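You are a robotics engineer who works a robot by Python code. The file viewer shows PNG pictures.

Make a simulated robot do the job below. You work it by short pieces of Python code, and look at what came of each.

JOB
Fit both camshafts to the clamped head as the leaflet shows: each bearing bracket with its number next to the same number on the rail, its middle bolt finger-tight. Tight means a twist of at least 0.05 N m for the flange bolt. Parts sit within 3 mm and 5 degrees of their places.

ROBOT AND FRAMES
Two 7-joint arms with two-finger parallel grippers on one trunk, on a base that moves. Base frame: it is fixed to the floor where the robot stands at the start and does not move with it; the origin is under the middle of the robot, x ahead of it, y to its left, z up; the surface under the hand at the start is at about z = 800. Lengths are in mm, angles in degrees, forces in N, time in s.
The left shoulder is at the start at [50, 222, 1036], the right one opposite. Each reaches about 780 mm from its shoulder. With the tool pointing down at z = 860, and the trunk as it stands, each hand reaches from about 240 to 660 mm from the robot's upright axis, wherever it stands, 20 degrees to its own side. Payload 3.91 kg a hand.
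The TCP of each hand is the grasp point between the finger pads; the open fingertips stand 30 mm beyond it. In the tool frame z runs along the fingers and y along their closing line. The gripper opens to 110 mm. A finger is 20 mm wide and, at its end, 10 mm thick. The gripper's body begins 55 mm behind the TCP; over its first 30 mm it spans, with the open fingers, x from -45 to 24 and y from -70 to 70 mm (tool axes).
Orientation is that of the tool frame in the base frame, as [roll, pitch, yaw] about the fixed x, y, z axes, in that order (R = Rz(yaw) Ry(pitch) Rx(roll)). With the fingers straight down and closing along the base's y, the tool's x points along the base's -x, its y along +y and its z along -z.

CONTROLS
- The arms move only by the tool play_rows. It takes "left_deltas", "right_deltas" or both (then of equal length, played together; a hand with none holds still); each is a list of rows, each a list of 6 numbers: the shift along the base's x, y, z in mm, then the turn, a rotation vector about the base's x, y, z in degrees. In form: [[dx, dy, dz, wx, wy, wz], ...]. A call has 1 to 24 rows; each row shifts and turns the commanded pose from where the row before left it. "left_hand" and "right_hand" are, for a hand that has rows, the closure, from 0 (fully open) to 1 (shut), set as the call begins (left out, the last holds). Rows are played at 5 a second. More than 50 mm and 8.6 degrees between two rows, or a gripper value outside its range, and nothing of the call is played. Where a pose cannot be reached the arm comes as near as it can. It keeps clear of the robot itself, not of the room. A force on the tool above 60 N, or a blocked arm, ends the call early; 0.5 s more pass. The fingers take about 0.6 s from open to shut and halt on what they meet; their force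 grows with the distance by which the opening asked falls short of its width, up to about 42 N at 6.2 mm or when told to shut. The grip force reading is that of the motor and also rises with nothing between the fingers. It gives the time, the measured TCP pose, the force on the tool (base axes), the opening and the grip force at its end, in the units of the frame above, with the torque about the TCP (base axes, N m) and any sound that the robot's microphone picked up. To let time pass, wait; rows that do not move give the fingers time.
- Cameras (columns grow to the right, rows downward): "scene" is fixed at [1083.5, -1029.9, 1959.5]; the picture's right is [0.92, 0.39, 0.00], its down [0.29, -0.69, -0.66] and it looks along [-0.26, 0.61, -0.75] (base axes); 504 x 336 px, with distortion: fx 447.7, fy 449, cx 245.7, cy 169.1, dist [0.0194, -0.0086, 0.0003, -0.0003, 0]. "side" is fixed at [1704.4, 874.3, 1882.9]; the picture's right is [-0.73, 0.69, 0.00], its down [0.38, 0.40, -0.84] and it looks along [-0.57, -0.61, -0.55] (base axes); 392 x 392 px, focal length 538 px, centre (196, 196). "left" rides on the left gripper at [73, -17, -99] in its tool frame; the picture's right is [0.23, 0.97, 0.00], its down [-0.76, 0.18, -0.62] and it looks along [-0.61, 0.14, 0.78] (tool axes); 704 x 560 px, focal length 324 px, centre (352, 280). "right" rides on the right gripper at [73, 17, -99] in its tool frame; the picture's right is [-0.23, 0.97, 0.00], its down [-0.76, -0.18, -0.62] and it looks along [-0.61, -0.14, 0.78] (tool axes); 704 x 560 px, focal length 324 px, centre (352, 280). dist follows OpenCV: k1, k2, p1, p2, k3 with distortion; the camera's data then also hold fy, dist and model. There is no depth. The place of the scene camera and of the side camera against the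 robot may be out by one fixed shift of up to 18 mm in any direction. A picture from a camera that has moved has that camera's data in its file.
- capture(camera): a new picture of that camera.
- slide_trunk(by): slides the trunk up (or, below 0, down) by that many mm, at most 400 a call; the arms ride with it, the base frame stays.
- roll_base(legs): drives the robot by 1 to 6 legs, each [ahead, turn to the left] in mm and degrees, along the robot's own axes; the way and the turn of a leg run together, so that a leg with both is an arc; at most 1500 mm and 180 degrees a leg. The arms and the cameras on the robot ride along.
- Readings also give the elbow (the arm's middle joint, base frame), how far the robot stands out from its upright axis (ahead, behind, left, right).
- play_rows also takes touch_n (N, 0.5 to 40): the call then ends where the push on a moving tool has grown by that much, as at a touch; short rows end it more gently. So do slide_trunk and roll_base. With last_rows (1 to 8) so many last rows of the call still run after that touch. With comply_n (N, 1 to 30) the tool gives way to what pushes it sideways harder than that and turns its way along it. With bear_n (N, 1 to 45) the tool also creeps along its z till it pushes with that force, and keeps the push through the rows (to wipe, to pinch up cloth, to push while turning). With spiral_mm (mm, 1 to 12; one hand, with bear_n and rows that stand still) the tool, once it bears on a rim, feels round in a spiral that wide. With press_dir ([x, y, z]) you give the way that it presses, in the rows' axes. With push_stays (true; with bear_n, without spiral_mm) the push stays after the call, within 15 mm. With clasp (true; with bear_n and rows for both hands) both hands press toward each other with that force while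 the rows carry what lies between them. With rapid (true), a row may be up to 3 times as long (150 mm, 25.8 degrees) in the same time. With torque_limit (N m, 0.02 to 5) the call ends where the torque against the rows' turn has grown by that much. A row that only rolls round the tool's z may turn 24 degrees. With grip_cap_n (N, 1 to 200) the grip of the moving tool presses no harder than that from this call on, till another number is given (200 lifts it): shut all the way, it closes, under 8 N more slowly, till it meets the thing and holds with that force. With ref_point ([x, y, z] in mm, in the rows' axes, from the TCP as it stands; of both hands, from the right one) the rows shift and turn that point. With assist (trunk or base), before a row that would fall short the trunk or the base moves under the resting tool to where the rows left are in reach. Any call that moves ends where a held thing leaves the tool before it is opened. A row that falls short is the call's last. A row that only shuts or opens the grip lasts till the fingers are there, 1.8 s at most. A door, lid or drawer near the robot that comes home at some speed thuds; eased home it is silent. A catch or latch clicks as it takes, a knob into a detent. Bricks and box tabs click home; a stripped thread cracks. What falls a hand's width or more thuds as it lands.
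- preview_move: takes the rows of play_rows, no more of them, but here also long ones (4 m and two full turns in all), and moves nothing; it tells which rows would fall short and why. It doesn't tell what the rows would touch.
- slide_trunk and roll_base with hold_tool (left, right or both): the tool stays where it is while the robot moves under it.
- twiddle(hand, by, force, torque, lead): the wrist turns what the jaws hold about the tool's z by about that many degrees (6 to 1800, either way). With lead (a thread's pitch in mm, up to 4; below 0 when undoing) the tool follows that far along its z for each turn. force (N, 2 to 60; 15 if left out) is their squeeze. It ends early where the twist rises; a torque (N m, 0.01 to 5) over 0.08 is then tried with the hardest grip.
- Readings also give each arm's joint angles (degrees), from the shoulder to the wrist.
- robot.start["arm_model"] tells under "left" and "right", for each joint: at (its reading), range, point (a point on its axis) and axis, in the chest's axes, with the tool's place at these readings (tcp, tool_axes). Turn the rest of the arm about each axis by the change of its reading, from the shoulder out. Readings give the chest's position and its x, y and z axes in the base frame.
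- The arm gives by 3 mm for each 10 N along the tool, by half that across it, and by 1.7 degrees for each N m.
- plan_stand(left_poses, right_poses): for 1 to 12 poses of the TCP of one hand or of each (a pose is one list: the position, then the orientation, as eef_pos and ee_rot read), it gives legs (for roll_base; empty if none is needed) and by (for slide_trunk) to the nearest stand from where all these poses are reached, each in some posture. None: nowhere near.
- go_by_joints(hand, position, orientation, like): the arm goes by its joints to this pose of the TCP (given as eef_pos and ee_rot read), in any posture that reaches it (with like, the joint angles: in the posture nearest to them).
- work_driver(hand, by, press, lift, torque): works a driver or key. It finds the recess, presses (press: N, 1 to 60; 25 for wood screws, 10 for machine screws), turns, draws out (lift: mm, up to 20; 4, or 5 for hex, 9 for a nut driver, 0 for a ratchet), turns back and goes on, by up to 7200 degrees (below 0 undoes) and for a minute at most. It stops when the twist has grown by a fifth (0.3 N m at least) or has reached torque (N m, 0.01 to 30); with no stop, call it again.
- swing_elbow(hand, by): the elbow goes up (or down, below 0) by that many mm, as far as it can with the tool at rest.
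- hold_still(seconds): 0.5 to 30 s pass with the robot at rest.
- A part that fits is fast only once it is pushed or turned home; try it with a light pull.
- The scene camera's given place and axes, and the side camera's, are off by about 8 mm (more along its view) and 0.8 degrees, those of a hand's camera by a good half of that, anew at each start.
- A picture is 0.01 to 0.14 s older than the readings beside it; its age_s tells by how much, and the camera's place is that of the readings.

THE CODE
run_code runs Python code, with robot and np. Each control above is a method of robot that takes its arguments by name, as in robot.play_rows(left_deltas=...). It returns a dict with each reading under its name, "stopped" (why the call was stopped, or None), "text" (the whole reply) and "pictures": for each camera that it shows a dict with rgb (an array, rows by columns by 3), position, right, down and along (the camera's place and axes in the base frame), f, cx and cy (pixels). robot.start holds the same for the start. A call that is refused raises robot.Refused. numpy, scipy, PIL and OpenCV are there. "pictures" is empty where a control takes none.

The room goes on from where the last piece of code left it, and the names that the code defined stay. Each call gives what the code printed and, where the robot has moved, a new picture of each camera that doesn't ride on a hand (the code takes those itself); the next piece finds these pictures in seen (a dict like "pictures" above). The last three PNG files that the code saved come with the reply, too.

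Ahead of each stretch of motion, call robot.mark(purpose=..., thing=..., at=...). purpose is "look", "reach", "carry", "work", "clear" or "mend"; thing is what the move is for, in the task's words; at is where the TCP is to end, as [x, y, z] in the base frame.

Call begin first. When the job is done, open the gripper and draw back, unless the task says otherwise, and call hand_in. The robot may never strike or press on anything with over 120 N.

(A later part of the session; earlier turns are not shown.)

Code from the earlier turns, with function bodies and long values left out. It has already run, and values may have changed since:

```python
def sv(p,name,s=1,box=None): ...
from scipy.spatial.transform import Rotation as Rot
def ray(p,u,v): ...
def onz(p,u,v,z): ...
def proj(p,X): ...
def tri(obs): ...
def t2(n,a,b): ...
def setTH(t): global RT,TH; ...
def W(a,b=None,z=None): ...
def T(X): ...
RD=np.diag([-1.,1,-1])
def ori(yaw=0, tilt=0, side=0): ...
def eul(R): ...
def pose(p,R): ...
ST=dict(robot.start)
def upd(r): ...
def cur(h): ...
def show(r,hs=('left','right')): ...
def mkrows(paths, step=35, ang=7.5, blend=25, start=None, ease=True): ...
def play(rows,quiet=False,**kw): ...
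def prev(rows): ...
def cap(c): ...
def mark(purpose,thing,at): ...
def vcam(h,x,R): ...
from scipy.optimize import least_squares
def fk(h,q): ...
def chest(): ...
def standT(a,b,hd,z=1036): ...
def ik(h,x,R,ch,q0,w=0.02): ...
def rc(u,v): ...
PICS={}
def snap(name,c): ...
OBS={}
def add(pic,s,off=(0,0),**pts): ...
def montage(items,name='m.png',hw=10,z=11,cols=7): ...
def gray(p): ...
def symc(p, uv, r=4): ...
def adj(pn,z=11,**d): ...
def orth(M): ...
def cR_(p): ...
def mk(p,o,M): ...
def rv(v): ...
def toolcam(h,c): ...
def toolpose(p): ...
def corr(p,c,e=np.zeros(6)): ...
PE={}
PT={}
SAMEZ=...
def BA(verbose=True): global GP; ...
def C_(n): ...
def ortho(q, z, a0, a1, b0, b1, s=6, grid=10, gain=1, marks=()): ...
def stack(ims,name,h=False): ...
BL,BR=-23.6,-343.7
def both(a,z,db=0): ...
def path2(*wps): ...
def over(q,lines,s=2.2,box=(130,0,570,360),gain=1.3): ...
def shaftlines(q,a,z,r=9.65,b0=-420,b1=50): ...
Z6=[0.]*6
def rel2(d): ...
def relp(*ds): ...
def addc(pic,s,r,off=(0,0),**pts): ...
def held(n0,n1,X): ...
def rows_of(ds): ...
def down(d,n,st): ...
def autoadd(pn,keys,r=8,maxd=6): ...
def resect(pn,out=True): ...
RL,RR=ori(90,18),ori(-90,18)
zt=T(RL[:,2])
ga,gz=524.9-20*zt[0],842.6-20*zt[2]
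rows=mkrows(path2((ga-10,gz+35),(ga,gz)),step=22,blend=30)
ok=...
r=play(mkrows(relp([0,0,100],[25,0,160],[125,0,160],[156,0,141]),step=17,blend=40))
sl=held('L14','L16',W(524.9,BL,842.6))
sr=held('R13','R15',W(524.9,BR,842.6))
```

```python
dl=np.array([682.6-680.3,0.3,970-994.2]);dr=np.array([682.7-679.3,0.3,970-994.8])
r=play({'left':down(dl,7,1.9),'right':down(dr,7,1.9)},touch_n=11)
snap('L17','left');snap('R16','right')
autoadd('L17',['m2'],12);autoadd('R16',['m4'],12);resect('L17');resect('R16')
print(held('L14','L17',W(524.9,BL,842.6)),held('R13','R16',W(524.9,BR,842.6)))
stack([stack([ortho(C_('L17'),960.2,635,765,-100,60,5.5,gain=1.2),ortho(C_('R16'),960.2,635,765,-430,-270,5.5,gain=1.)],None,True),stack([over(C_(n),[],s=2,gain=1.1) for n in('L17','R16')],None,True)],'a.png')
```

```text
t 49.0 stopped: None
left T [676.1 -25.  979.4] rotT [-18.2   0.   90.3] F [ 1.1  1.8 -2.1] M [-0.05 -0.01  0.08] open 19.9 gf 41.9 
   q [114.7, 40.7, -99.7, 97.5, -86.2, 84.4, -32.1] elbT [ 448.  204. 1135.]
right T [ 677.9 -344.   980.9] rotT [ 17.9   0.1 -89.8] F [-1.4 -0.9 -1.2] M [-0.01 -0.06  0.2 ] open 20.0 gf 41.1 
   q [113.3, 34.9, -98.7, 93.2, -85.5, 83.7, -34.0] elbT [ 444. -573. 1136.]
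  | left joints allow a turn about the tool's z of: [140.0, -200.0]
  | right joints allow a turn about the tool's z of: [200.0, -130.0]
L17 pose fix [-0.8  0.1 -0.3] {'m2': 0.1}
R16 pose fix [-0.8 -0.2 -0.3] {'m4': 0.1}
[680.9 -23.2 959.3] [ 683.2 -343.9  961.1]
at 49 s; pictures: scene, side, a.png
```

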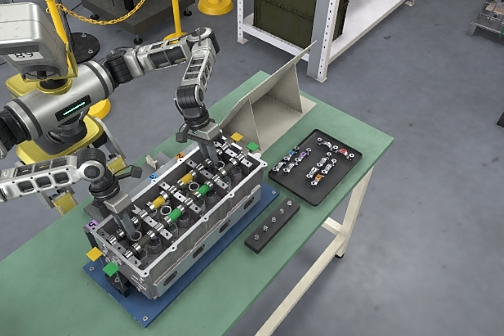

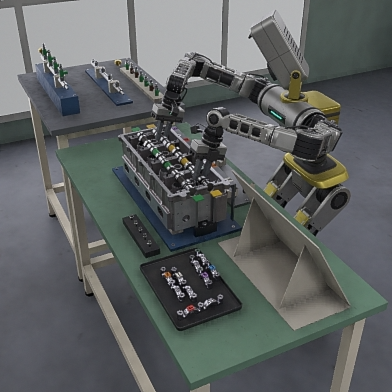

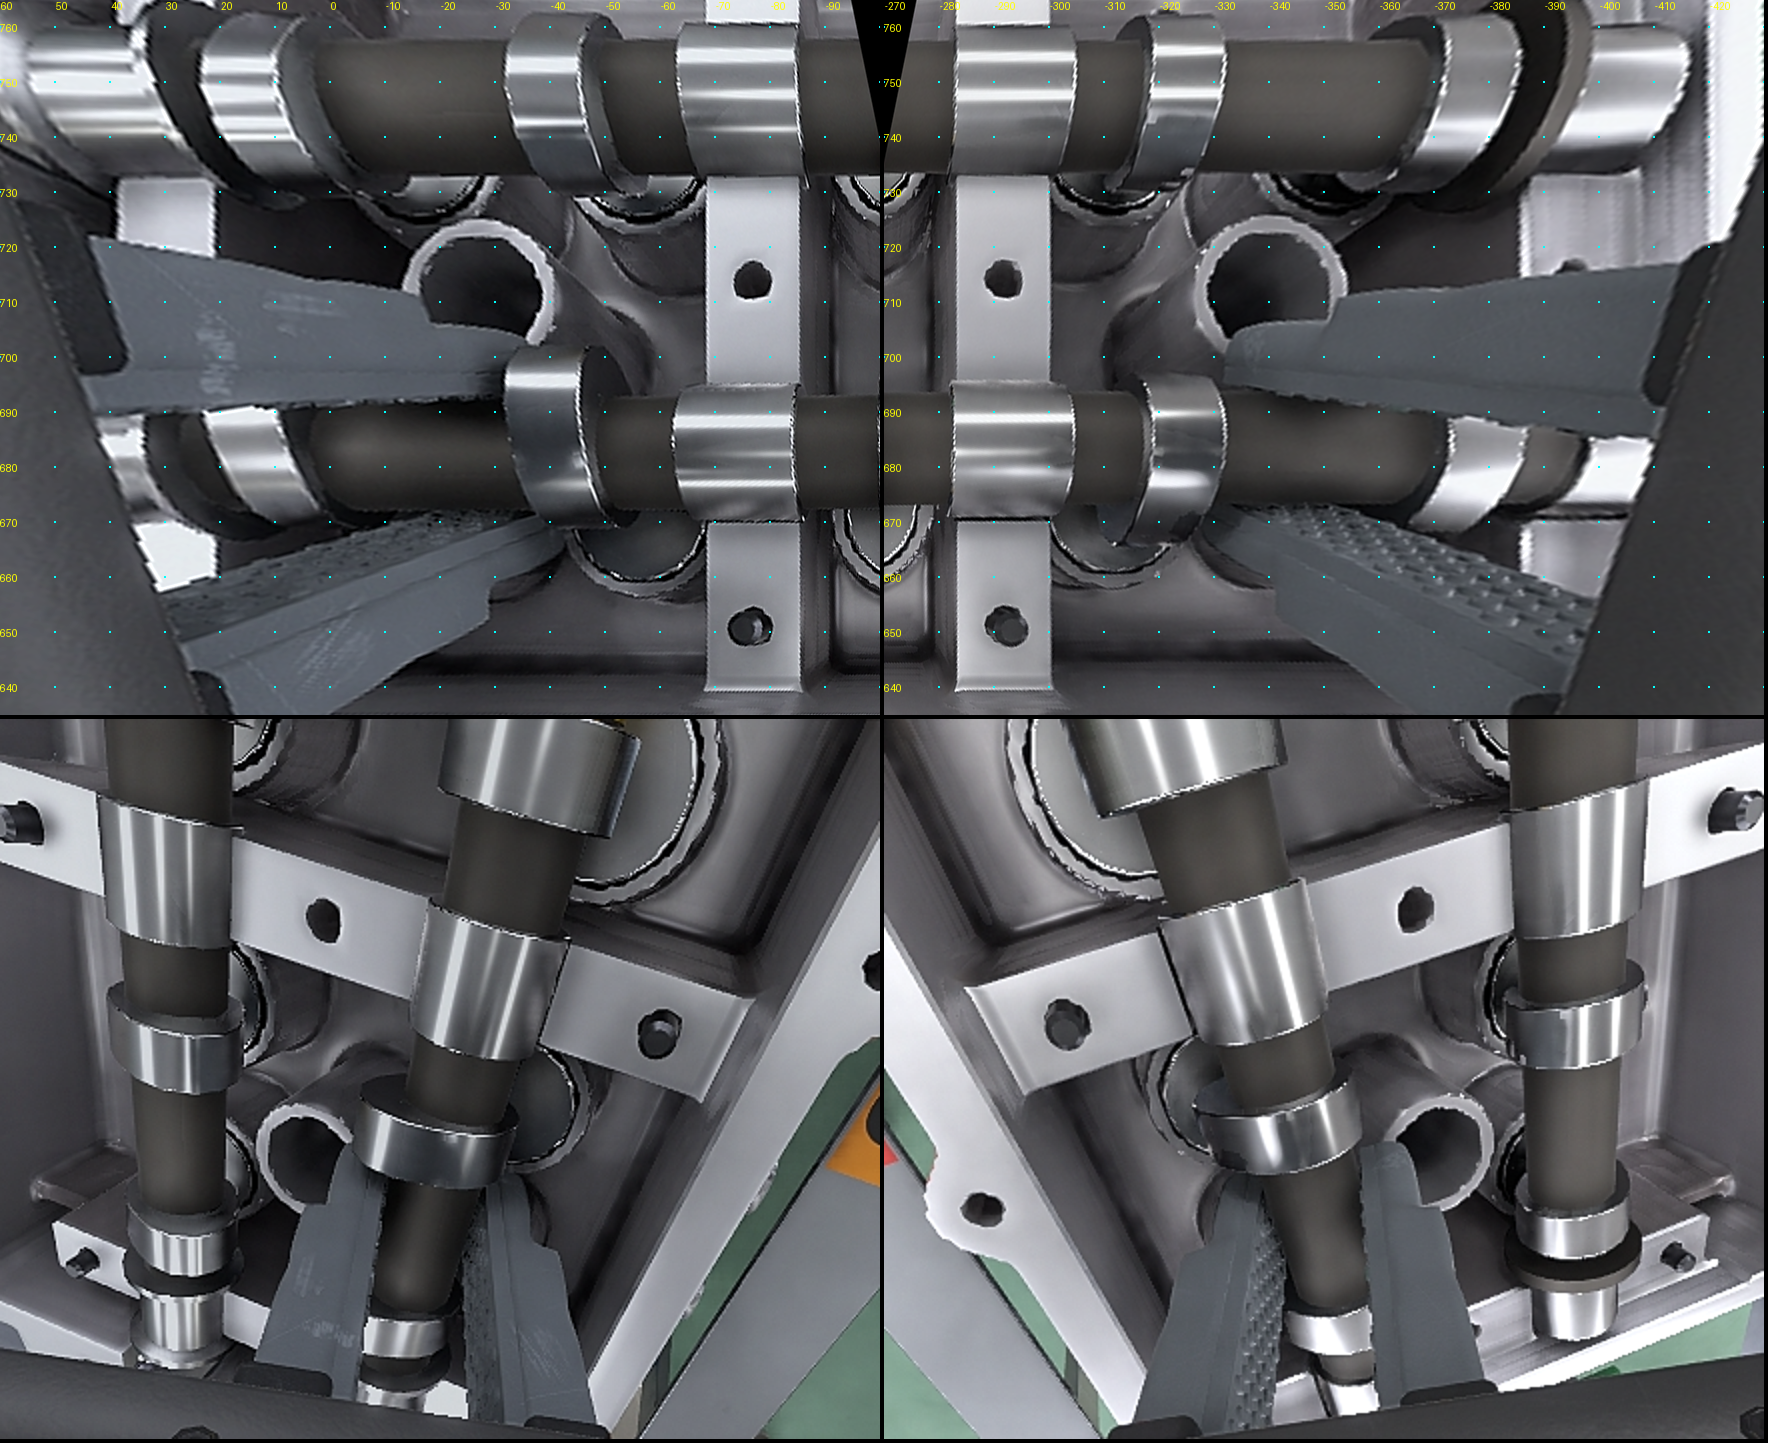

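```python
mark('clear','yellow camshaft',W(660,BL,1035))
rr=rows_of([[0,0,0.5],[0,0,1],[-1,0,4],[-4,0,13],[-7,0,22],[-5,0,17]])
r=play({'left':rr,'right':rr},left_hand=0.68,right_hand=0.68)
snap('L18','left');snap('R17','right')
stack([over(C_(n),shaftlines(C_(n),682.5,960,10)+shaftlines(C_(n),745.6,960,10),s=2,gain=1.1) for n in('L18','R17')],'a.png',True)
print('legs of next bench',T(onz(C_('L16'),103/2,340/2,0)),T(onz(C_('R15'),1293/2,441/2,0)),'line',T(onz(C_('L16'),70/2,520/2,0)),T(onz(C_('R15'),1310/2,620/2,0)))
print('stanchions',T(onz(C_('L2'),1128/2,505/2,0)),T(onz(C_('L2'),1175/2,690/2,0)))
print('scene floor',[T(onz(C_('S0'),u,v,0)) for u,v in((504,0),(504,124),(504,336),(321,81))])
print('bench',[T(onz(C_('S0'),u/3,v/3,803)) for u,v in((783,210),(1183,413),(665,1005))])
print('bar',[T(onz(C_('S0'),u/3,v/3,z)) for z in(150,200,250) for u,v in((1020,715),(790,1000))])
print('knee',[(onz(C_('L2'),790/2,165/2,z)) for z in(200,300,400)],'thigh',[(onz(C_('L2'),1340/2,392/2,z)) for z in(600,700)])
stack([ortho(C_('S0'),826,740,980,-130,450,2.8,grid=20)],'b.png')
```

```text
t 52.4 stopped: None
left T [ 659.8  -23.8 1033.8] rotT [-18.1  -0.2  90.2] F [-0.6  1.2  0.2] M [-0.05 -0.01 -0.01] open 34.8 gf 0.1 
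   q [119.6, 40.5, -96.0, 96.2, -81.5, 91.1, -33.1] elbT [ 439.  205. 1154.]
right T [ 661.5 -344.9 1034. ] rotT [ 17.7   0.1 -89.8] F [-0.   0.8  0.7] M [ 0.01  0.03 -0.01] open 34.9 gf 0.0 
   q [118.2, 34.7, -95.1, 92.0, -81.1, 90.0, -34.8] elbT [ 432. -567. 1158.]
  | left joints allow a turn about the tool's z of: [140.0, -210.0]
  | right joints allow a turn about the tool's z of: [210.0, -130.0]
legs of next bench [2447.7  793.     0. ] [ 2462.3 -1448.5     0. ] line [2912.8 1561.7    0. ] [ 2876.5 -2348.8     0. ]
stanchions [-872.9  392.7    0. ] [-1478.6   722.6     0. ]
scene floor [array([ 699.8, 3580. ,    0. ]), array([1249.3, 2010.8,    0. ]), array([1720.1,  653.5,    0. ]), array([ 127. , 1622.9,    0. ])]
bench [array([394.6, 577. , 803. ]), array([1007.9,  577.5,  803. ]), array([1010.3, -350. ,  803. ])]
bar [array([946.2, 516.6, 150. ]), array([949.9, -63.6, 150. ]), array([956.9, 483.9, 200. ]), array([960.5, -80.1, 200. ]), array([967.6, 451.1, 250. ]), array([971.1, -96.5, 250. ])]
knee [array([176.5, 180.4, 200. ]), array([189.7, 170.2, 300. ]), array([202.9, 159.9, 400. ])] thigh [array([-283.4,  198.1,  600. ]), array([-173.5,  176.8,  700. ])]
at 52 s; pictures: scene, side, a.png, b.png
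```

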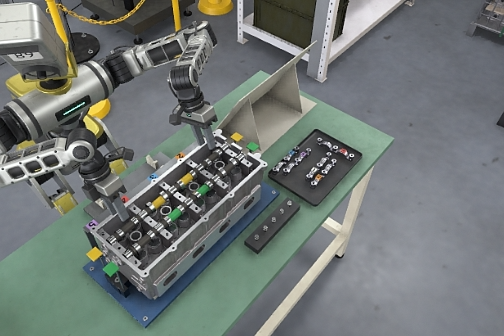

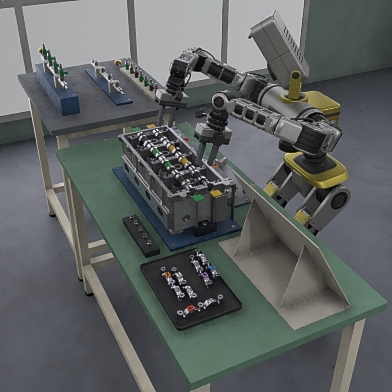

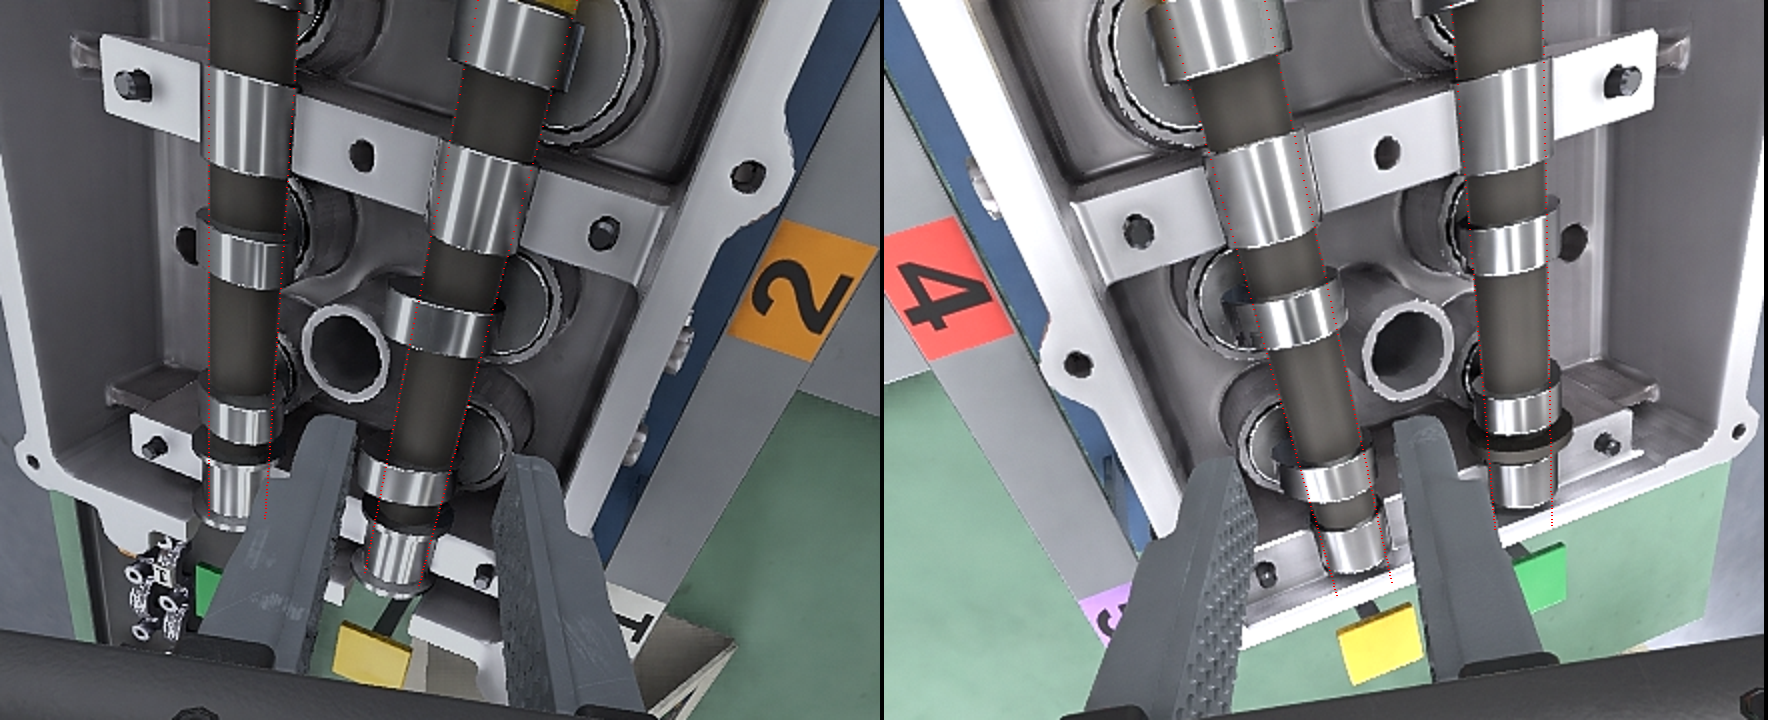

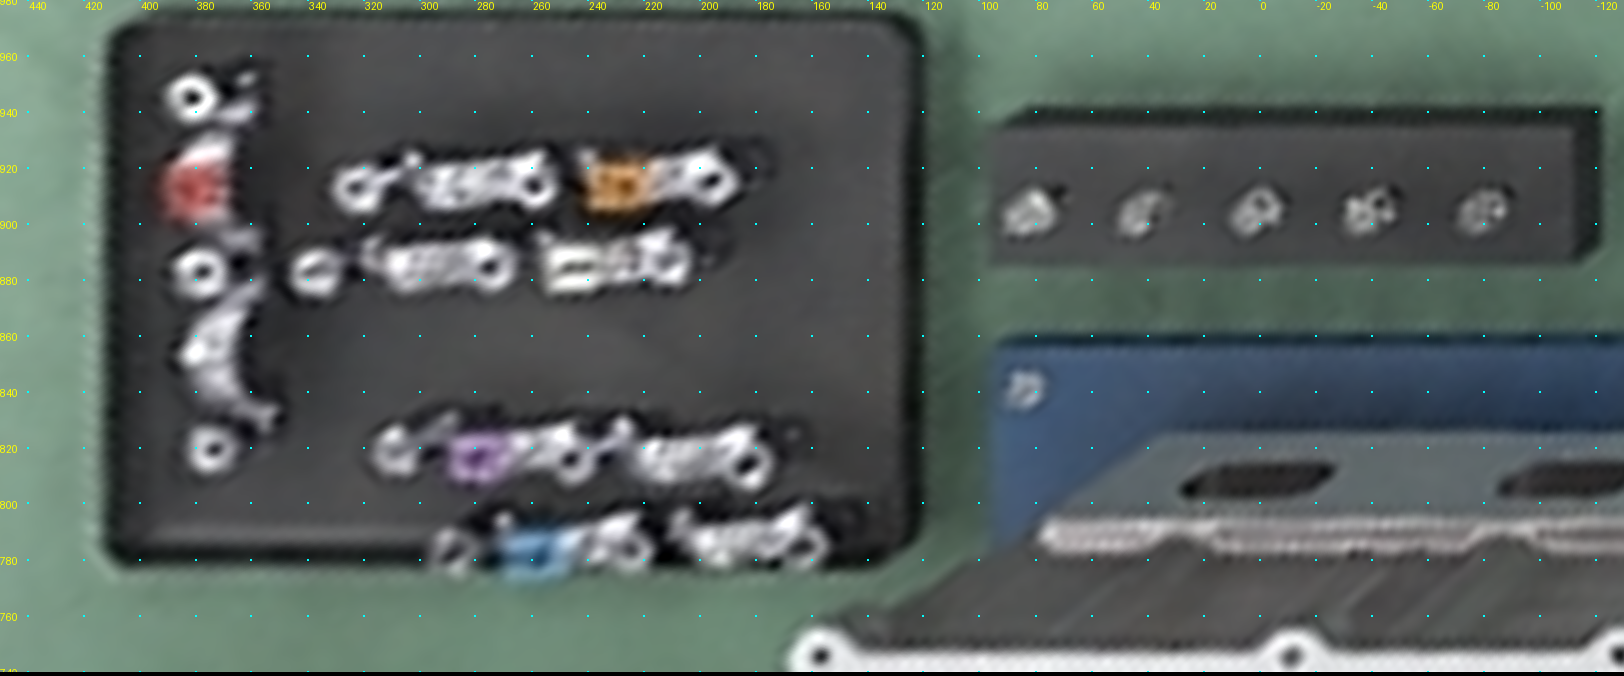

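```python
seq=[('w',885,276,845,90),('p1',714,30,1020,0),('o',915,261,845,90),('b',784,225,845,270),('bh',784,225,1030,270),('p3',714,-185,1020,360),('p5',714,-396,1020,360),('r',882,378,845,180),('rh',882,378,980,180),('bolt',905,-80,855,360),('bolth',905,-80,1040,360)]
for a0,b0,hd,zt_ in ((1275,-260,200,1036),(1275,-260,200,1136),(1295,-200,215,1136)):
    ch=standT(a0,b0,hd,zt_);q=np.array(ST['right_joint angles']);print('stand',a0,b0,hd,zt_)
    for n,a,b,z,yw in seq:
        best=None
        for q7 in(-100,100):
            qq=np.array([110,50,-95,90,-80,90,q7]);s=ik('right',W(a,b,z),ori(yw),ch,qq)
            if best is None or s[1]<best[1]-.5: best=s
        print('  ',n,best[0].round(),round(best[1],1),best[2][3].round())
```

```text
stand 1275 -260 200 1036
   w [ 70. 118. -82.  92. -81.  80. -96.] 0.0 [1166.  226. 1080.]
   p1 [ 137.   66. -122.   78.  -75.  105.   29.] 0.0 [ 966.  145. 1129.]
   o [ 73. 124. -84. 100. -82.  80. -94.] 0.0 [1197.  223. 1083.]
   b [ -42.  146.  -53.   81. -158.  -51. -143.] 0.1 [ 932.   43. 1204.]
   bh [ 170.   79. -147.   63.  -90.  115.   87.] 17.4 [1027.  195. 1097.]
   p3 [ 126.   39. -116.   76.  -63.   96.   52.] 0.0 [ 905.   28. 1172.]
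   p5 [ 115.   -1. -112.   32.  -58.   99.   51.] 0.0 [ 904. -187. 1152.]
   r [ 10. 117. -68.  62. -33.  63. 138.] 0.0 [1070.  194. 1153.]
   rh [ 12. 125. -58.  55. -37.  82. 138.] 0.0 [1088.  177. 1193.]
   bolt [100.  84. -98. 138. -88.  90.  74.] 0.0 [1004.  191. 1042.]
   bolth [ 149.   72. -112.  123.  -56.  109.   73.] 0.0 [ 999.  172. 1124.]
stand 1275 -260 200 1136
   w [  72.  112. -100.   89.  -82.   63.  -96.] 0.0 [1140.  229. 1162.]
   p1 [ 117.   74. -110.   86.  -83.   96.   32.] 0.0 [ 968.  163. 1176.]
   o [  70.  118. -101.   97.  -84.   61.  -93.] 0.0 [1166.  227. 1173.]
   b [ -56.  138.  -42.   78. -154.  -41. -145.] 0.0 [ 907.   64. 1241.]
   bh [ 19. 111. -30.  79. -69.  86.  89.] 0.0 [1071.  201. 1235.]
   p3 [ 111.   45. -108.   85.  -75.   89.   57.] 0.0 [ 887.   46. 1212.]
   p5 [ 105.    6. -107.   48.  -69.   89.   60.] 0.0 [ 876. -157. 1207.]
   r [ 32. 103. -82.  58. -48.  57. 143.] 0.0 [1073.  216. 1179.]
   rh [ 10. 120. -66.  62. -33.  67. 138.] 0.0 [1076.  188. 1268.]
   bolt [  74.   81.  -95.  135. -107.   77.   75.] 0.0 [ 995.  185. 1116.]
   bolth [ 128.   81. -107.  134.  -72.  100.   74.] 0.0 [1000.  186. 1172.]
stand 1295 -200 215 1136
   w [  52.  127. -104.   98.  -67.   45.  -97.] 0.0 [1092.  234. 1232.]
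   p1 [ 89.  91. -75.  95. -89. 104.  39.] 0.0 [ 944.  190. 1141.]
   o [  40.  129. -103.  105.  -61.   35.  -99.] 0.0 [1082.  218. 1267.]
   b [ -44.  131.  -59.   88. -147.  -36. -151.] 0.0 [ 881.   70. 1259.]
   bh [ 54. 123. -63.  89. -71.  86.  95.] 0.0 [1072.  231. 1231.]
   p3 [ 114.   59. -109.   90.  -78.   91.   64.] 0.0 [ 857.   65. 1198.]
   p5 [ 105.   19. -108.   51.  -71.   90.   65.] 0.0 [ 853. -143. 1206.]
   r [  24.  115. -106.   71.  -13.   43.  128.] 0.0 [1007.  209. 1233.]
   rh [ 14. 131. -97.  74. -11.  57. 127.] 0.0 [1029.  174. 1312.]
   bolt [  71.   92.  -95.  139. -108.   74.   85.] 0.1 [ 948.  192. 1131.]
   bolth [ 22. 118.  -9. 139. -62.  80.  74.] 0.0 [1002.  189. 1271.]
at 52 s; pictures: none, as the robot has not moved
```

```python
seq=[('w',885,276,845,270),('wh',885,276,1030,270),('p1',714,30,1020,180),('p2',714,-77,1020,180),('b',784,225,845,270),('bh',784,225,1030,270),('p3',714,-185,1020,360),('p4',714,-292,1020,360),('p5',714,-396,1040,360),('r',882,378,845,180),('rh',882,378,950,180),('bolt',905,-80,855,330),('bolth',905,-80,1040,330),('bolt',905,80,855,330)]
for a0,b0,hd,zt_ in ((1275,120,160,1036),(1275,120,160,1116)):
    ch=standT(a0,b0,hd,zt_);print('stand',a0,b0,hd,zt_)
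    for n,a,b,z,yw in seq:
        best=None
        for q7 in(-100,100):
            s=ik('left',W(a,b,z),ori(yw),ch,np.array([110,50,-100,90,-80,90,q7]))
            if best is None or s[1]<best[1]-.5: best=s
        print('  ',n,best[0].round(),round(best[1],1),best[2][3].round())
add('D0',4,yelL=(863,772),grnL=(793,792),plateFL=(692,978),plateFR=(465,674),plateNL=(934,906),rimF1=(678,780),tabNL=(1552,1205),tabFL=(765,1535))
add('S0',3,tabNL=(783,210),tabFL=(1183,413))
for n,ks in(('L10',['m1','m2','rimN1','rimF1']),('R9',['m4','m5','rimF4','rimF5','rimN5']),('L16',['rackL','rimF1']),('R15',['rackR','rimF5']),('L18',['m2','rimN2','rimF1']),('R17',['m4','rimN4','rimF5'])):
    for k in ks: autoadd(n,[k],11 if k in('m2','m4','rimN2','rimF4','rimN4') else 6)
BA(False);print({k:T(PT[k]) for k in ['m1','m2','m3','m4','m5']})
def t2(n,a,b):
    X,e=tri([(C_('S0'),a[0]/3,a[1]/3),(C_('D0'),b[0]/4,b[1]/4)]);print(n,T(X),e)
t2('leaf top L',(948,122),(1273,990));t2('leaf top R',(720,302),(945,700));t2('gusset R top',(748,298),(1018,790));t2('gusset R foot',(781,452),(938,1025));t2('gusset L foot',(907,341),(1118,1230));t2('base rear L',(950,312),(1178,1320))
t2('bolt R',(770,711),(526,862));t2('bolt L',(868,608),(597,968))
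t2('red',(1030,454),(762,1231));t2('orange',(956,531),(670,1098));t2('blue',(876,459),(848,1071));t2('purple',(909,464),(819,1101));t2('white',(941,511),(715,1099))
```

```text
stand 1275 120 160 1036
   w [ 100.   11. -102.   91.  -80.   79.    8.] 0.0 [ 865.   -8. 1084.]
   wh [ 128.    8. -106.   80.  -51.   88.   -4.] 0.0 [ 922.  -10. 1216.]
   p1 [ 126.   42. -115.   77.  -65.   97. -129.] 0.0 [ 907. -180. 1167.]
   p2 [ 131.   56. -118.   81.  -70.  101. -139.] 0.0 [ 939. -247. 1148.]
   b [  99.   20. -103.   81.  -80.   81.  -11.] 0.0 [ 857.  -52. 1074.]
   bh [ 125.   14. -111.   68.  -55.   92.  -21.] 0.0 [ 903.  -37. 1196.]
   p3 [ 137.   67. -122.   76.  -76.  106.   26.] 0.0 [ 970. -290. 1126.]
   p4 [ 140.   72. -123.   63.  -84.  110.    7.] 0.0 [ 985. -307. 1111.]
   p5 [ 134.   64. -122.   27.  -90.  110.  -22.] 0.0 [ 958. -277. 1131.]
   r [ 95.  -9. -98.  61. -82.  85. -90.] 0.0 [ 903.   91. 1057.]
   rh [110. -11. -99.  57. -66.  90. -94.] 0.0 [ 922.   92. 1131.]
   bolt [ 96.  89. -93. 138. -88.  91.  39.] 0.0 [1026. -342. 1037.]
   bolth [ 150.   76. -112.  123.  -57.  113.   41.] 0.0 [1007. -322. 1109.]
   bolt [ 104.   50. -104.  129.  -85.   82.   67.] 0.0 [ 890. -206. 1082.]
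stand 1275 120 160 1116
   w [  87.   11. -101.   89.  -93.   78.    9.] 0.0 [ 862.   -5. 1096.]
   wh [ 117.   10. -104.   88.  -63.   83.    2.] 0.0 [ 891.  -11. 1247.]
   p1 [ 114.   47. -109.   85.  -74.   91. -125.] 0.0 [ 894. -196. 1200.]
   p2 [ 118.   62. -111.   88.  -78.   95. -136.] 0.0 [ 933. -263. 1182.]
   b [  86.   19. -100.   78.  -91.   78.  -11.] 0.0 [ 855.  -48. 1095.]
   bh [ 114.   18. -107.   77.  -66.   87.  -15.] 0.0 [ 877.  -48. 1229.]
   p3 [ 122.   74. -112.   84.  -82.   99.   29.] 0.0 [ 972. -305. 1162.]
   p4 [ 123.   80. -111.   71.  -88.  102.   10.] 0.0 [ 994. -323. 1148.]
   p5 [ 126.   76. -114.   45.  -92.  104.  -13.] 0.0 [ 982. -312. 1162.]
   r [ 83. -10. -96.  58. -94.  82. -91.] 0.0 [ 907.   93. 1076.]
   rh [ 98.  -9. -98.  61. -78.  86. -91.] 0.0 [ 905.   91. 1156.]
   bolt [  78.   87.  -95.  136. -103.   79.   40.] 0.0 [1018. -338. 1107.]
   bolth [ 132.   84. -106.  133.  -69.  106.   41.] 0.0 [1013. -334. 1145.]
   bolt [  86.   50. -101.  127. -101.   80.   68.] 0.0 [ 885. -203. 1097.]
rms 0.1713011097343527 big []
left [ 4.87  4.01 -3.65  0.35  0.08  0.37]
right [ 1.76  2.02 -1.15  0.06  0.42 -0.1 ]
scene [ -6.98  16.3  -22.7    0.06  -0.61   0.09]
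side [ -6.03   0.22 -15.12  -0.33   0.17  -0.06]
GP [  9.68  29.55   0.65  23.41 -64.24  45.82  23.23 -64.12  25.22]
{'m1': array([713.9,  30.1, 961. ]), 'm2': array([714.3, -76.9, 961.1]), 'm3': array([ 714.1, -184.9,  961. ]), 'm4': array([ 714.4, -291.8,  961.1]), 'm5': array([ 714.5, -395.7,  961. ])}
leaf top L [ 650.1  550.  1062.4] [1.2, 1.2]
leaf top R [ 646.5  148.3 1050.6] [0.5, 0.5]
gusset R top [ 624.6  217.8 1002.5] [2.2, 2.2]
gusset R foot [681.4 216.4 801.7] [0.3, 0.3]
gusset L foot [682.6 467.7 804.2] [0.8, 0.8]
base rear L [691.3 552.1 801.2] [0.5, 0.5]
bolt R [907.5 -84.7 837.9] [1.0, 1.0]
bolt L [907.5  75.4 838. ] [0.2, 0.2]
red [912.8 380.  826.4] [0.9, 0.9]
orange [913.6 228.8 826.8] [0.4, 0.4]
blue [783.9 259.4 826.3] [0.8, 0.8]
purple [817.  278.2 825.2] [0.2, 0.2]
white [884.3 243.1 825.5] [0.5, 0.5]
at 52 s; pictures: none, as the robot has not moved
```

```python
mark('reach','bearing bracket 1',W(885,276,1080))
r=upd(robot.slide_trunk(by=80));print(r['stopped'],ST['chest position'])
cp,cR=chest();B0=np.array([cp[0],cp[1],0])
def body(x,y,z,yaw): return (B0+cR@np.array([x,y,z]),orth(cR@Rot.from_euler('z',yaw,degrees=True).as_matrix()@RD))
rows=mkrows({'left':[body(420,-20,1085,110)],'right':[body(240,-390,1125,-90)]},step=38);pv=prev(rows)
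if 'every row' in pv['text']:
    r=play(rows);print(ST['stands out'])
def basepose():
    cp,cR=chest();f=T(cR[:,0]);return T(cp)[:2],np.degrees(np.arctan2(f[1],f[0]))
def simlegs(legs):
    p,h=basepose();p=p.copy();out=[]
    for d,t in legs:
        c=d*np.sinc(np.radians(t)/2/np.pi);m=np.radians(h+t/2);p=p+c*np.array([np.cos(m),np.sin(m)]);h+=t;out.append(np.r_[p,h])
    return np.array(out)
legs=[[-160,float(90-basepose()[1])],[830,0],[707,-90],[500,0],[754,-90]];print(simlegs(legs))
```

```text
None [104.7, -228.7, 1116.9]
preview: right hand would fall short: row 10, 11, 12 (row 10: joint 1, 6 at its end (1 is at the shoulder); short by 11.0 mm and 1.0 degrees; another posture of the arm reaches the last pose; with assist the robot looks for a place from which the rows are in reach)
[[  64.6 -287.6   90. ]
 [  64.6  542.4   90. ]
 [ 514.7  992.4    0. ]
 [1014.7  992.4    0. ]
 [1494.7  512.4  -90. ]]
at 54 s; pictures: scene, side
```

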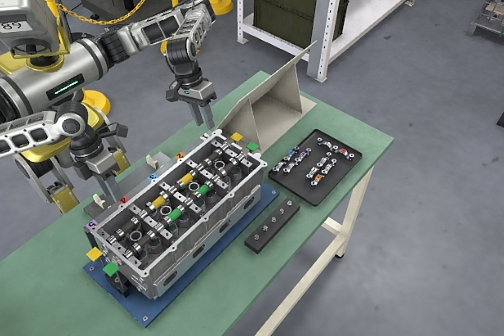

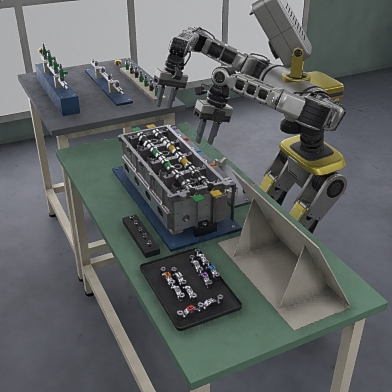

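```python
rows=mkrows({'left':[body(420,-20,1085,110)],'right':[(body(330,-350,1115,0)[0],cur('right')[1])]},step=38);pv=prev(rows)
if 'every row' in pv['text']:
    r=play(rows);print(ST['stands out'])
    if not r['stopped']:
        r=upd(robot.roll_base(legs=legs));show(r);print(basepose())
        sv(snap('R18','right'),'r.png',1.5,(0,0,704,400));sv(snap('L19','left'),'l.png',1.5,(0,0,704,400))
```

```text
preview: every row is in reach
t 56.2 stopped: None
left T [ 587.  -218.1 1085.4] rotT [ -0.1  -0.  108.4] F [ 0.3 -0.  -0.1] M [-0.03 -0.02 -0.02] open 34.8 gf 0.1 
   q [116.6, 8.9, -94.6, 81.8, -64.0, 93.5, 2.6] elbT [ 489.   53. 1249.]
right T [ 485.7 -547.7 1119.5] rotT [ 17.8   0.1 -89.8] F [-0.2  0.2  0.5] M [ 0.    0.02 -0.03] open 34.9 gf 0.0 
   q [127.4, 84.4, -87.5, 122.8, -75.6, 106.8, -51.1] elbT [ 240. -709. 1146.]
  | left joints allow a turn about the tool's z of: [180.0, -200.0]
  | right joints allow a turn about the tool's z of: [220.0, -120.0]
[484.0, 293.0, 307.0, 579.0]
t 74.7 stopped: None
left T [1476.5  146.7 1085.3] rotT [ 0.5  0.2 20.7] F [-0.1 -0.4 -0.5] M [-0.03  0.04  0.  ] open 34.8 gf 0.1 
   q [116.4, 9.1, -94.4, 81.5, -63.9, 93.6, 2.3] elbT [1743.  256. 1246.]
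right T [1144.2  234.3 1119.3] rotT [  17.8    0.  -177.9] F [-0.   0.4  0.3] M [0.03 0.01 0.01] open 34.9 gf 0.1 
   q [126.9, 84.4, -87.1, 123.1, -75.7, 106.8, -50.3] elbT [ 976.  475. 1144.]
  | cut short: leg 3, 5
(array([1491. ,  568.2]), np.float64(-89.33136974209201))
at 75 s; pictures: scene, side, r.png, l.png
```

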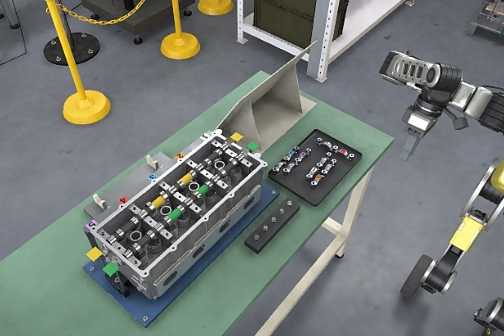

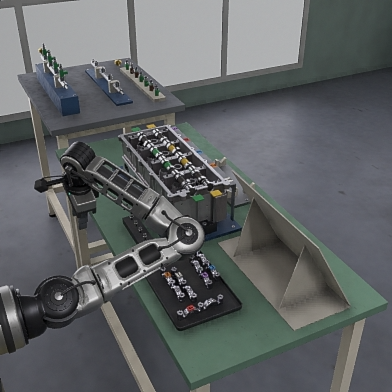

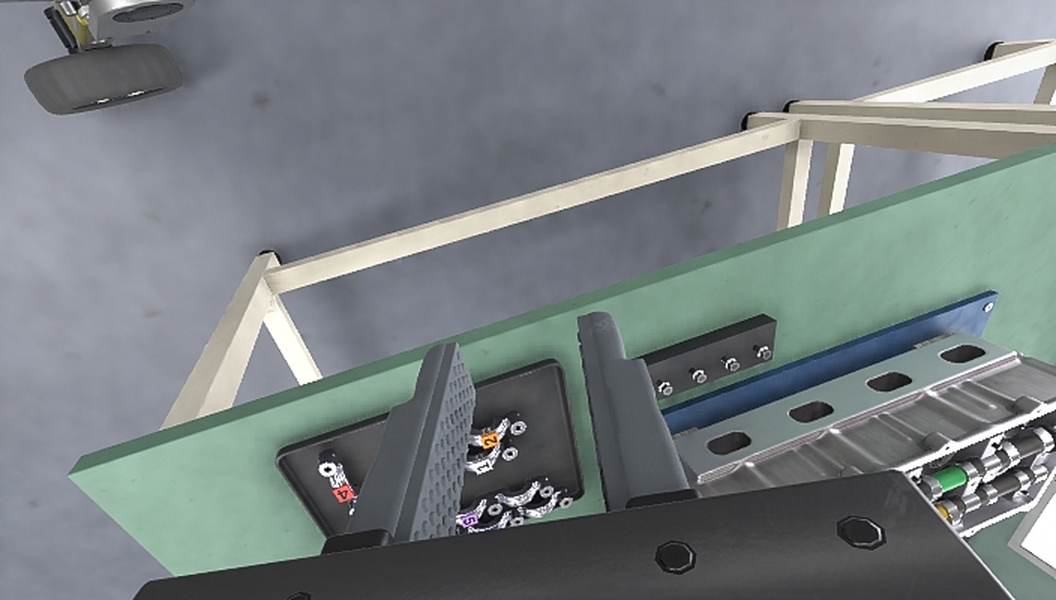

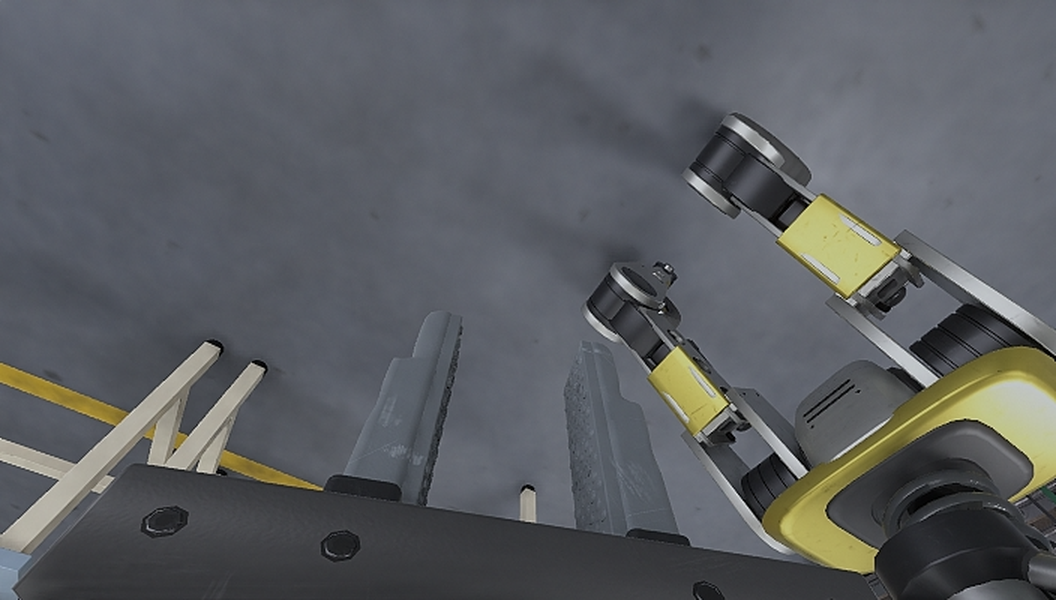

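```python
tt=-200-basepose()[1]
s=least_squares(lambda x:simlegs([[x[0],0],[x[1],tt]])[-1,:2]-[1268,108],[300,300]);legs=[[float(s.x[0]),0],[float(s.x[1]),float(tt)]];print(legs,simlegs(legs))
r=upd(robot.roll_base(legs=legs));show(r);print(basepose())
sv(snap('R19','right'),'r.png',2,(0,0,704,400));sv(snap('L20','left'),'l.png',2.4,(0,0,704,400))
```

```text
[[299.6551516433262, 0], [326.064001708056, -110.66863025790799]] [[1494.5  268.6  -89.3]
 [1268.   108.  -200. ]]
t 85.6 stopped: stopped in leg 2: the robot was blocked (the scanner: something stands in the base's way); the commanded pose is now the measured one
left T [ 887.3  266.2 1083.8] rotT [  0.4   0.2 -89. ] F [-0.4  0.6 -0.3] M [-0.03  0.01 -0.03] open 34.8 gf 0.0 
   q [116.3, 9.1, -94.4, 81.6, -63.9, 93.6, 2.3] elbT [ 897.  -20. 1245.]
right T [1081.8  549.6 1118.6] rotT [17.9  0.  72.2] F [ 0.9 -0.3  0.5] M [-0.01 -0.   -0.02] open 34.9 gf 0.0 
   q [126.9, 84.4, -87.0, 123.1, -75.7, 106.8, -50.3] elbT [1362.  626. 1148.]
  | stops so far: 1
  | stopped in leg 2: the robot was blocked (the scanner: something stands in the base's way); the commanded pose is now the measured one
(array([1277.3,  110.5]), np.float64(160.92758184990024))
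at 86 s; pictures: scene, side, r.png, l.png
```

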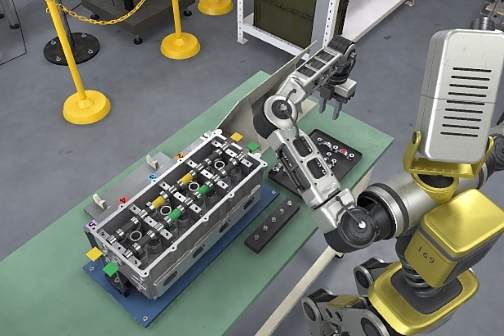

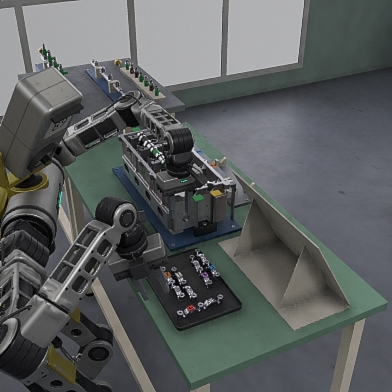

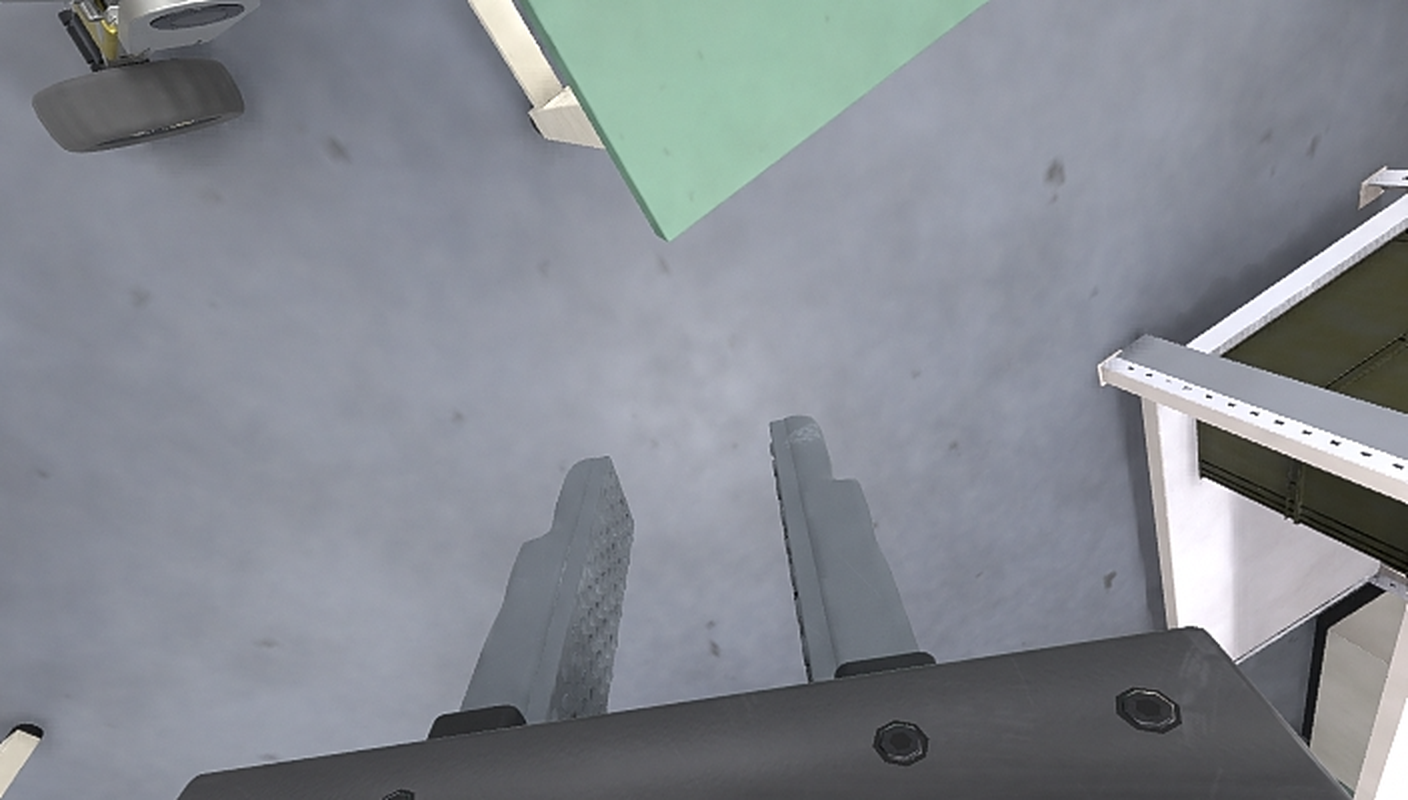

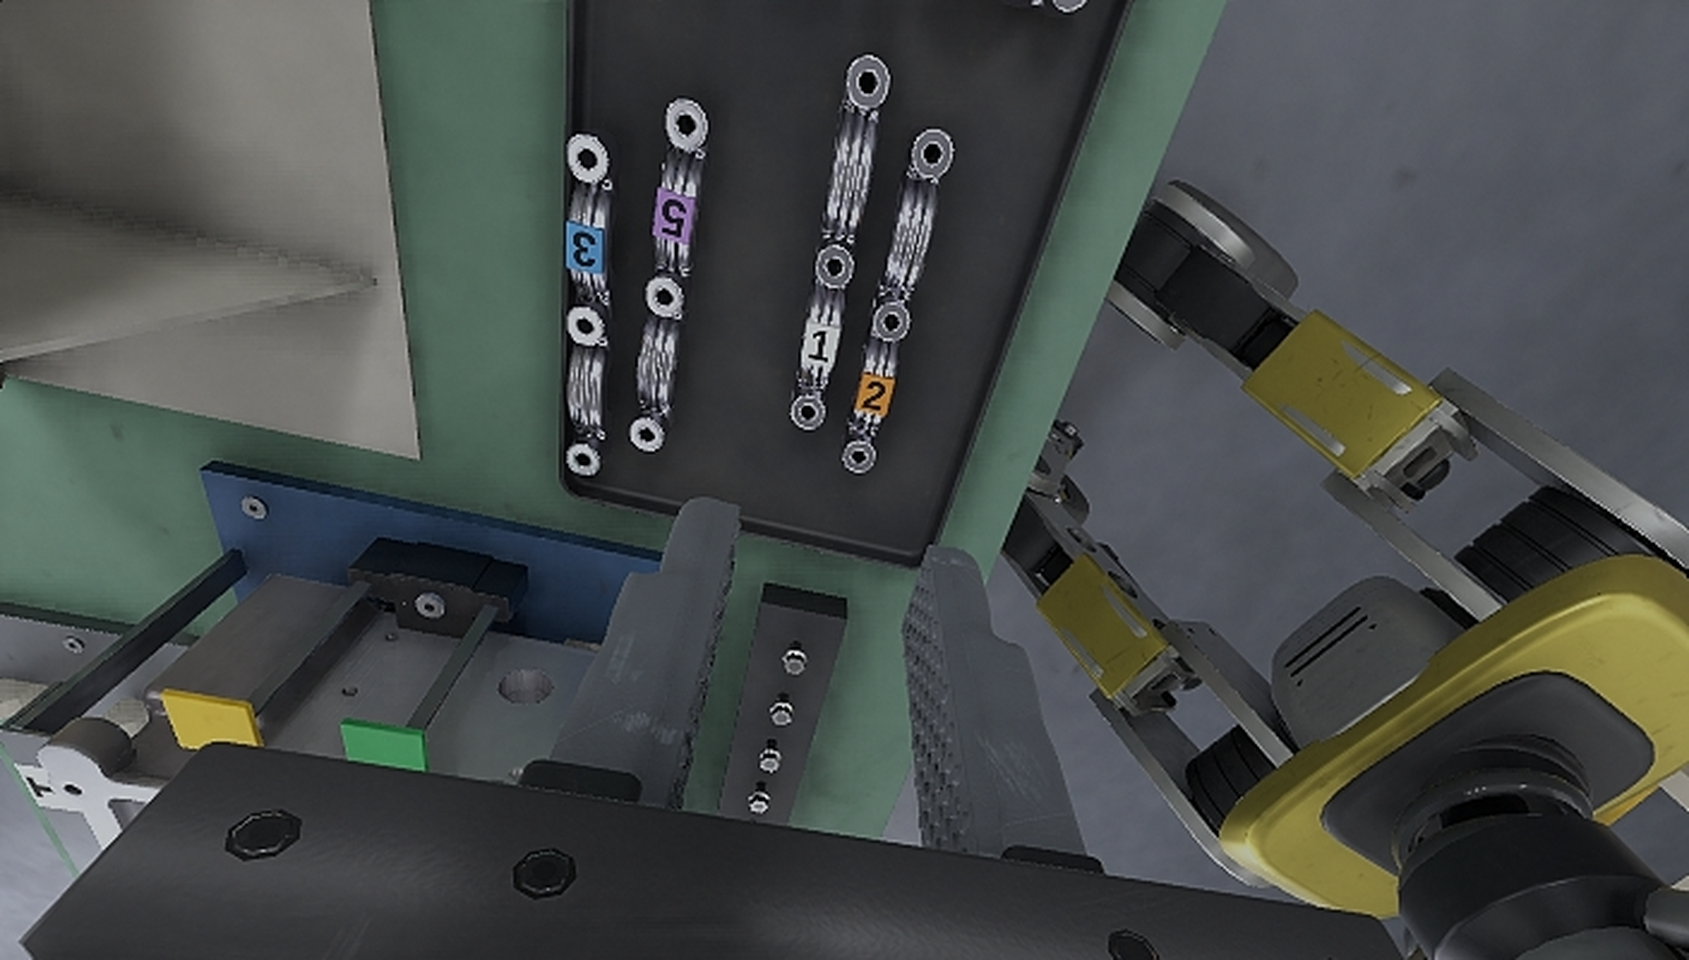

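```python
addc('L20',2.4,6,wA=(868,82),wM=(834,267),wN=(807,412),oA=(932,153),oM=(891,322),oN=(858,457),pN=(686,125),pM=(664,298),pA=(647,434),bN=(588,159),bM=(586,326),bA=(583,459))
addc('L20',2.4,3.5,plateNL=(254,507),rackL=(73,645),rimN1=(72,789))
for k,(x,y) in dict(rN=(193,97),rM=(201,272),rA=(212,449),oA=(357,187),oM=(533,184),oN=(712,179),wA=(316,272),wM=(490,266),pM=(571,458),pA=(747,464)).items():
    OBS[('S0',k)]=symc(PICS['S0'],proj(C_('S0'),W(980-y/2.8,450-x/2.8,826.8)),2)
addc('R18',1.5,4,oN=(518,427),wN=(509,453),rN=(327,469));addc('R18',1.5,3,plateFR=(988,307))
addc('D0',4,2,rN=(721,1250),rM=(803,1218),rA=(880,1187),oN=(652,1075),wN=(694,1076))
SAMEZ.append([c+e for c in 'wopbr' for e in 'AMN'])
BA(False);print(PE['L20'],PE['R18'])
def brk(c):
    A,M,N=[T(PT[c+e]) for e in 'AMN'];d=N-A
    return (A+M+N)/3,np.degrees(np.arctan2(d[1],d[0])),np.linalg.norm(d),M-(A+N)/2
for c in 'wopbr': print(c,brk(c))
stack([ortho(C_('L20'),PT['wM'][2],765,935,140,360,7,gain=1.5)],'a.png')
sv(PICS['R18'],'b.png',8,(180,230,400,380))
```

```text
rms 0.1641192246219137 big []
left [ 4.91  4.04 -3.69  0.35  0.09  0.41]
right [ 1.8   2.05 -1.15  0.06  0.4  -0.1 ]
scene [ -6.2   16.13 -23.78   0.09  -0.56   0.1 ]
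side [ -2.92   1.23 -14.16  -0.3    0.24  -0.07]
GP [  9.69  29.58   0.67  23.41 -64.24  45.85  23.24 -64.12  25.24]
[ 0.1  0.2  0.   0.  -0.  -0. ] [-0.2  0.1  0.1  0.   0.  -0. ]
w (array([884.1, 276.3, 824.8]), np.float64(-88.24957079154966), np.float64(126.21675689154193), array([-0.,  0.,  0.]))
o (array([913.3, 260.8, 824.8]), np.float64(-88.9120089358936), np.float64(126.13362699152444), array([-0.1,  0.1,  0. ]))
p (array([815.5, 247.7, 824.8]), np.float64(87.86380326163578), np.float64(126.14739213674493), array([ 0.,  0., -0.]))
b (array([782.8, 227.7, 824.8]), np.float64(90.9978406110469), np.float64(125.92897685545486), array([ 0.1,  0. , -0. ]))
r (array([881.6, 379.9, 824.8]), np.float64(3.0821474035593264), np.float64(125.70954499036812), array([ 0.5,  0.1, -0. ]))
at 86 s; pictures: a.png, b.png
```

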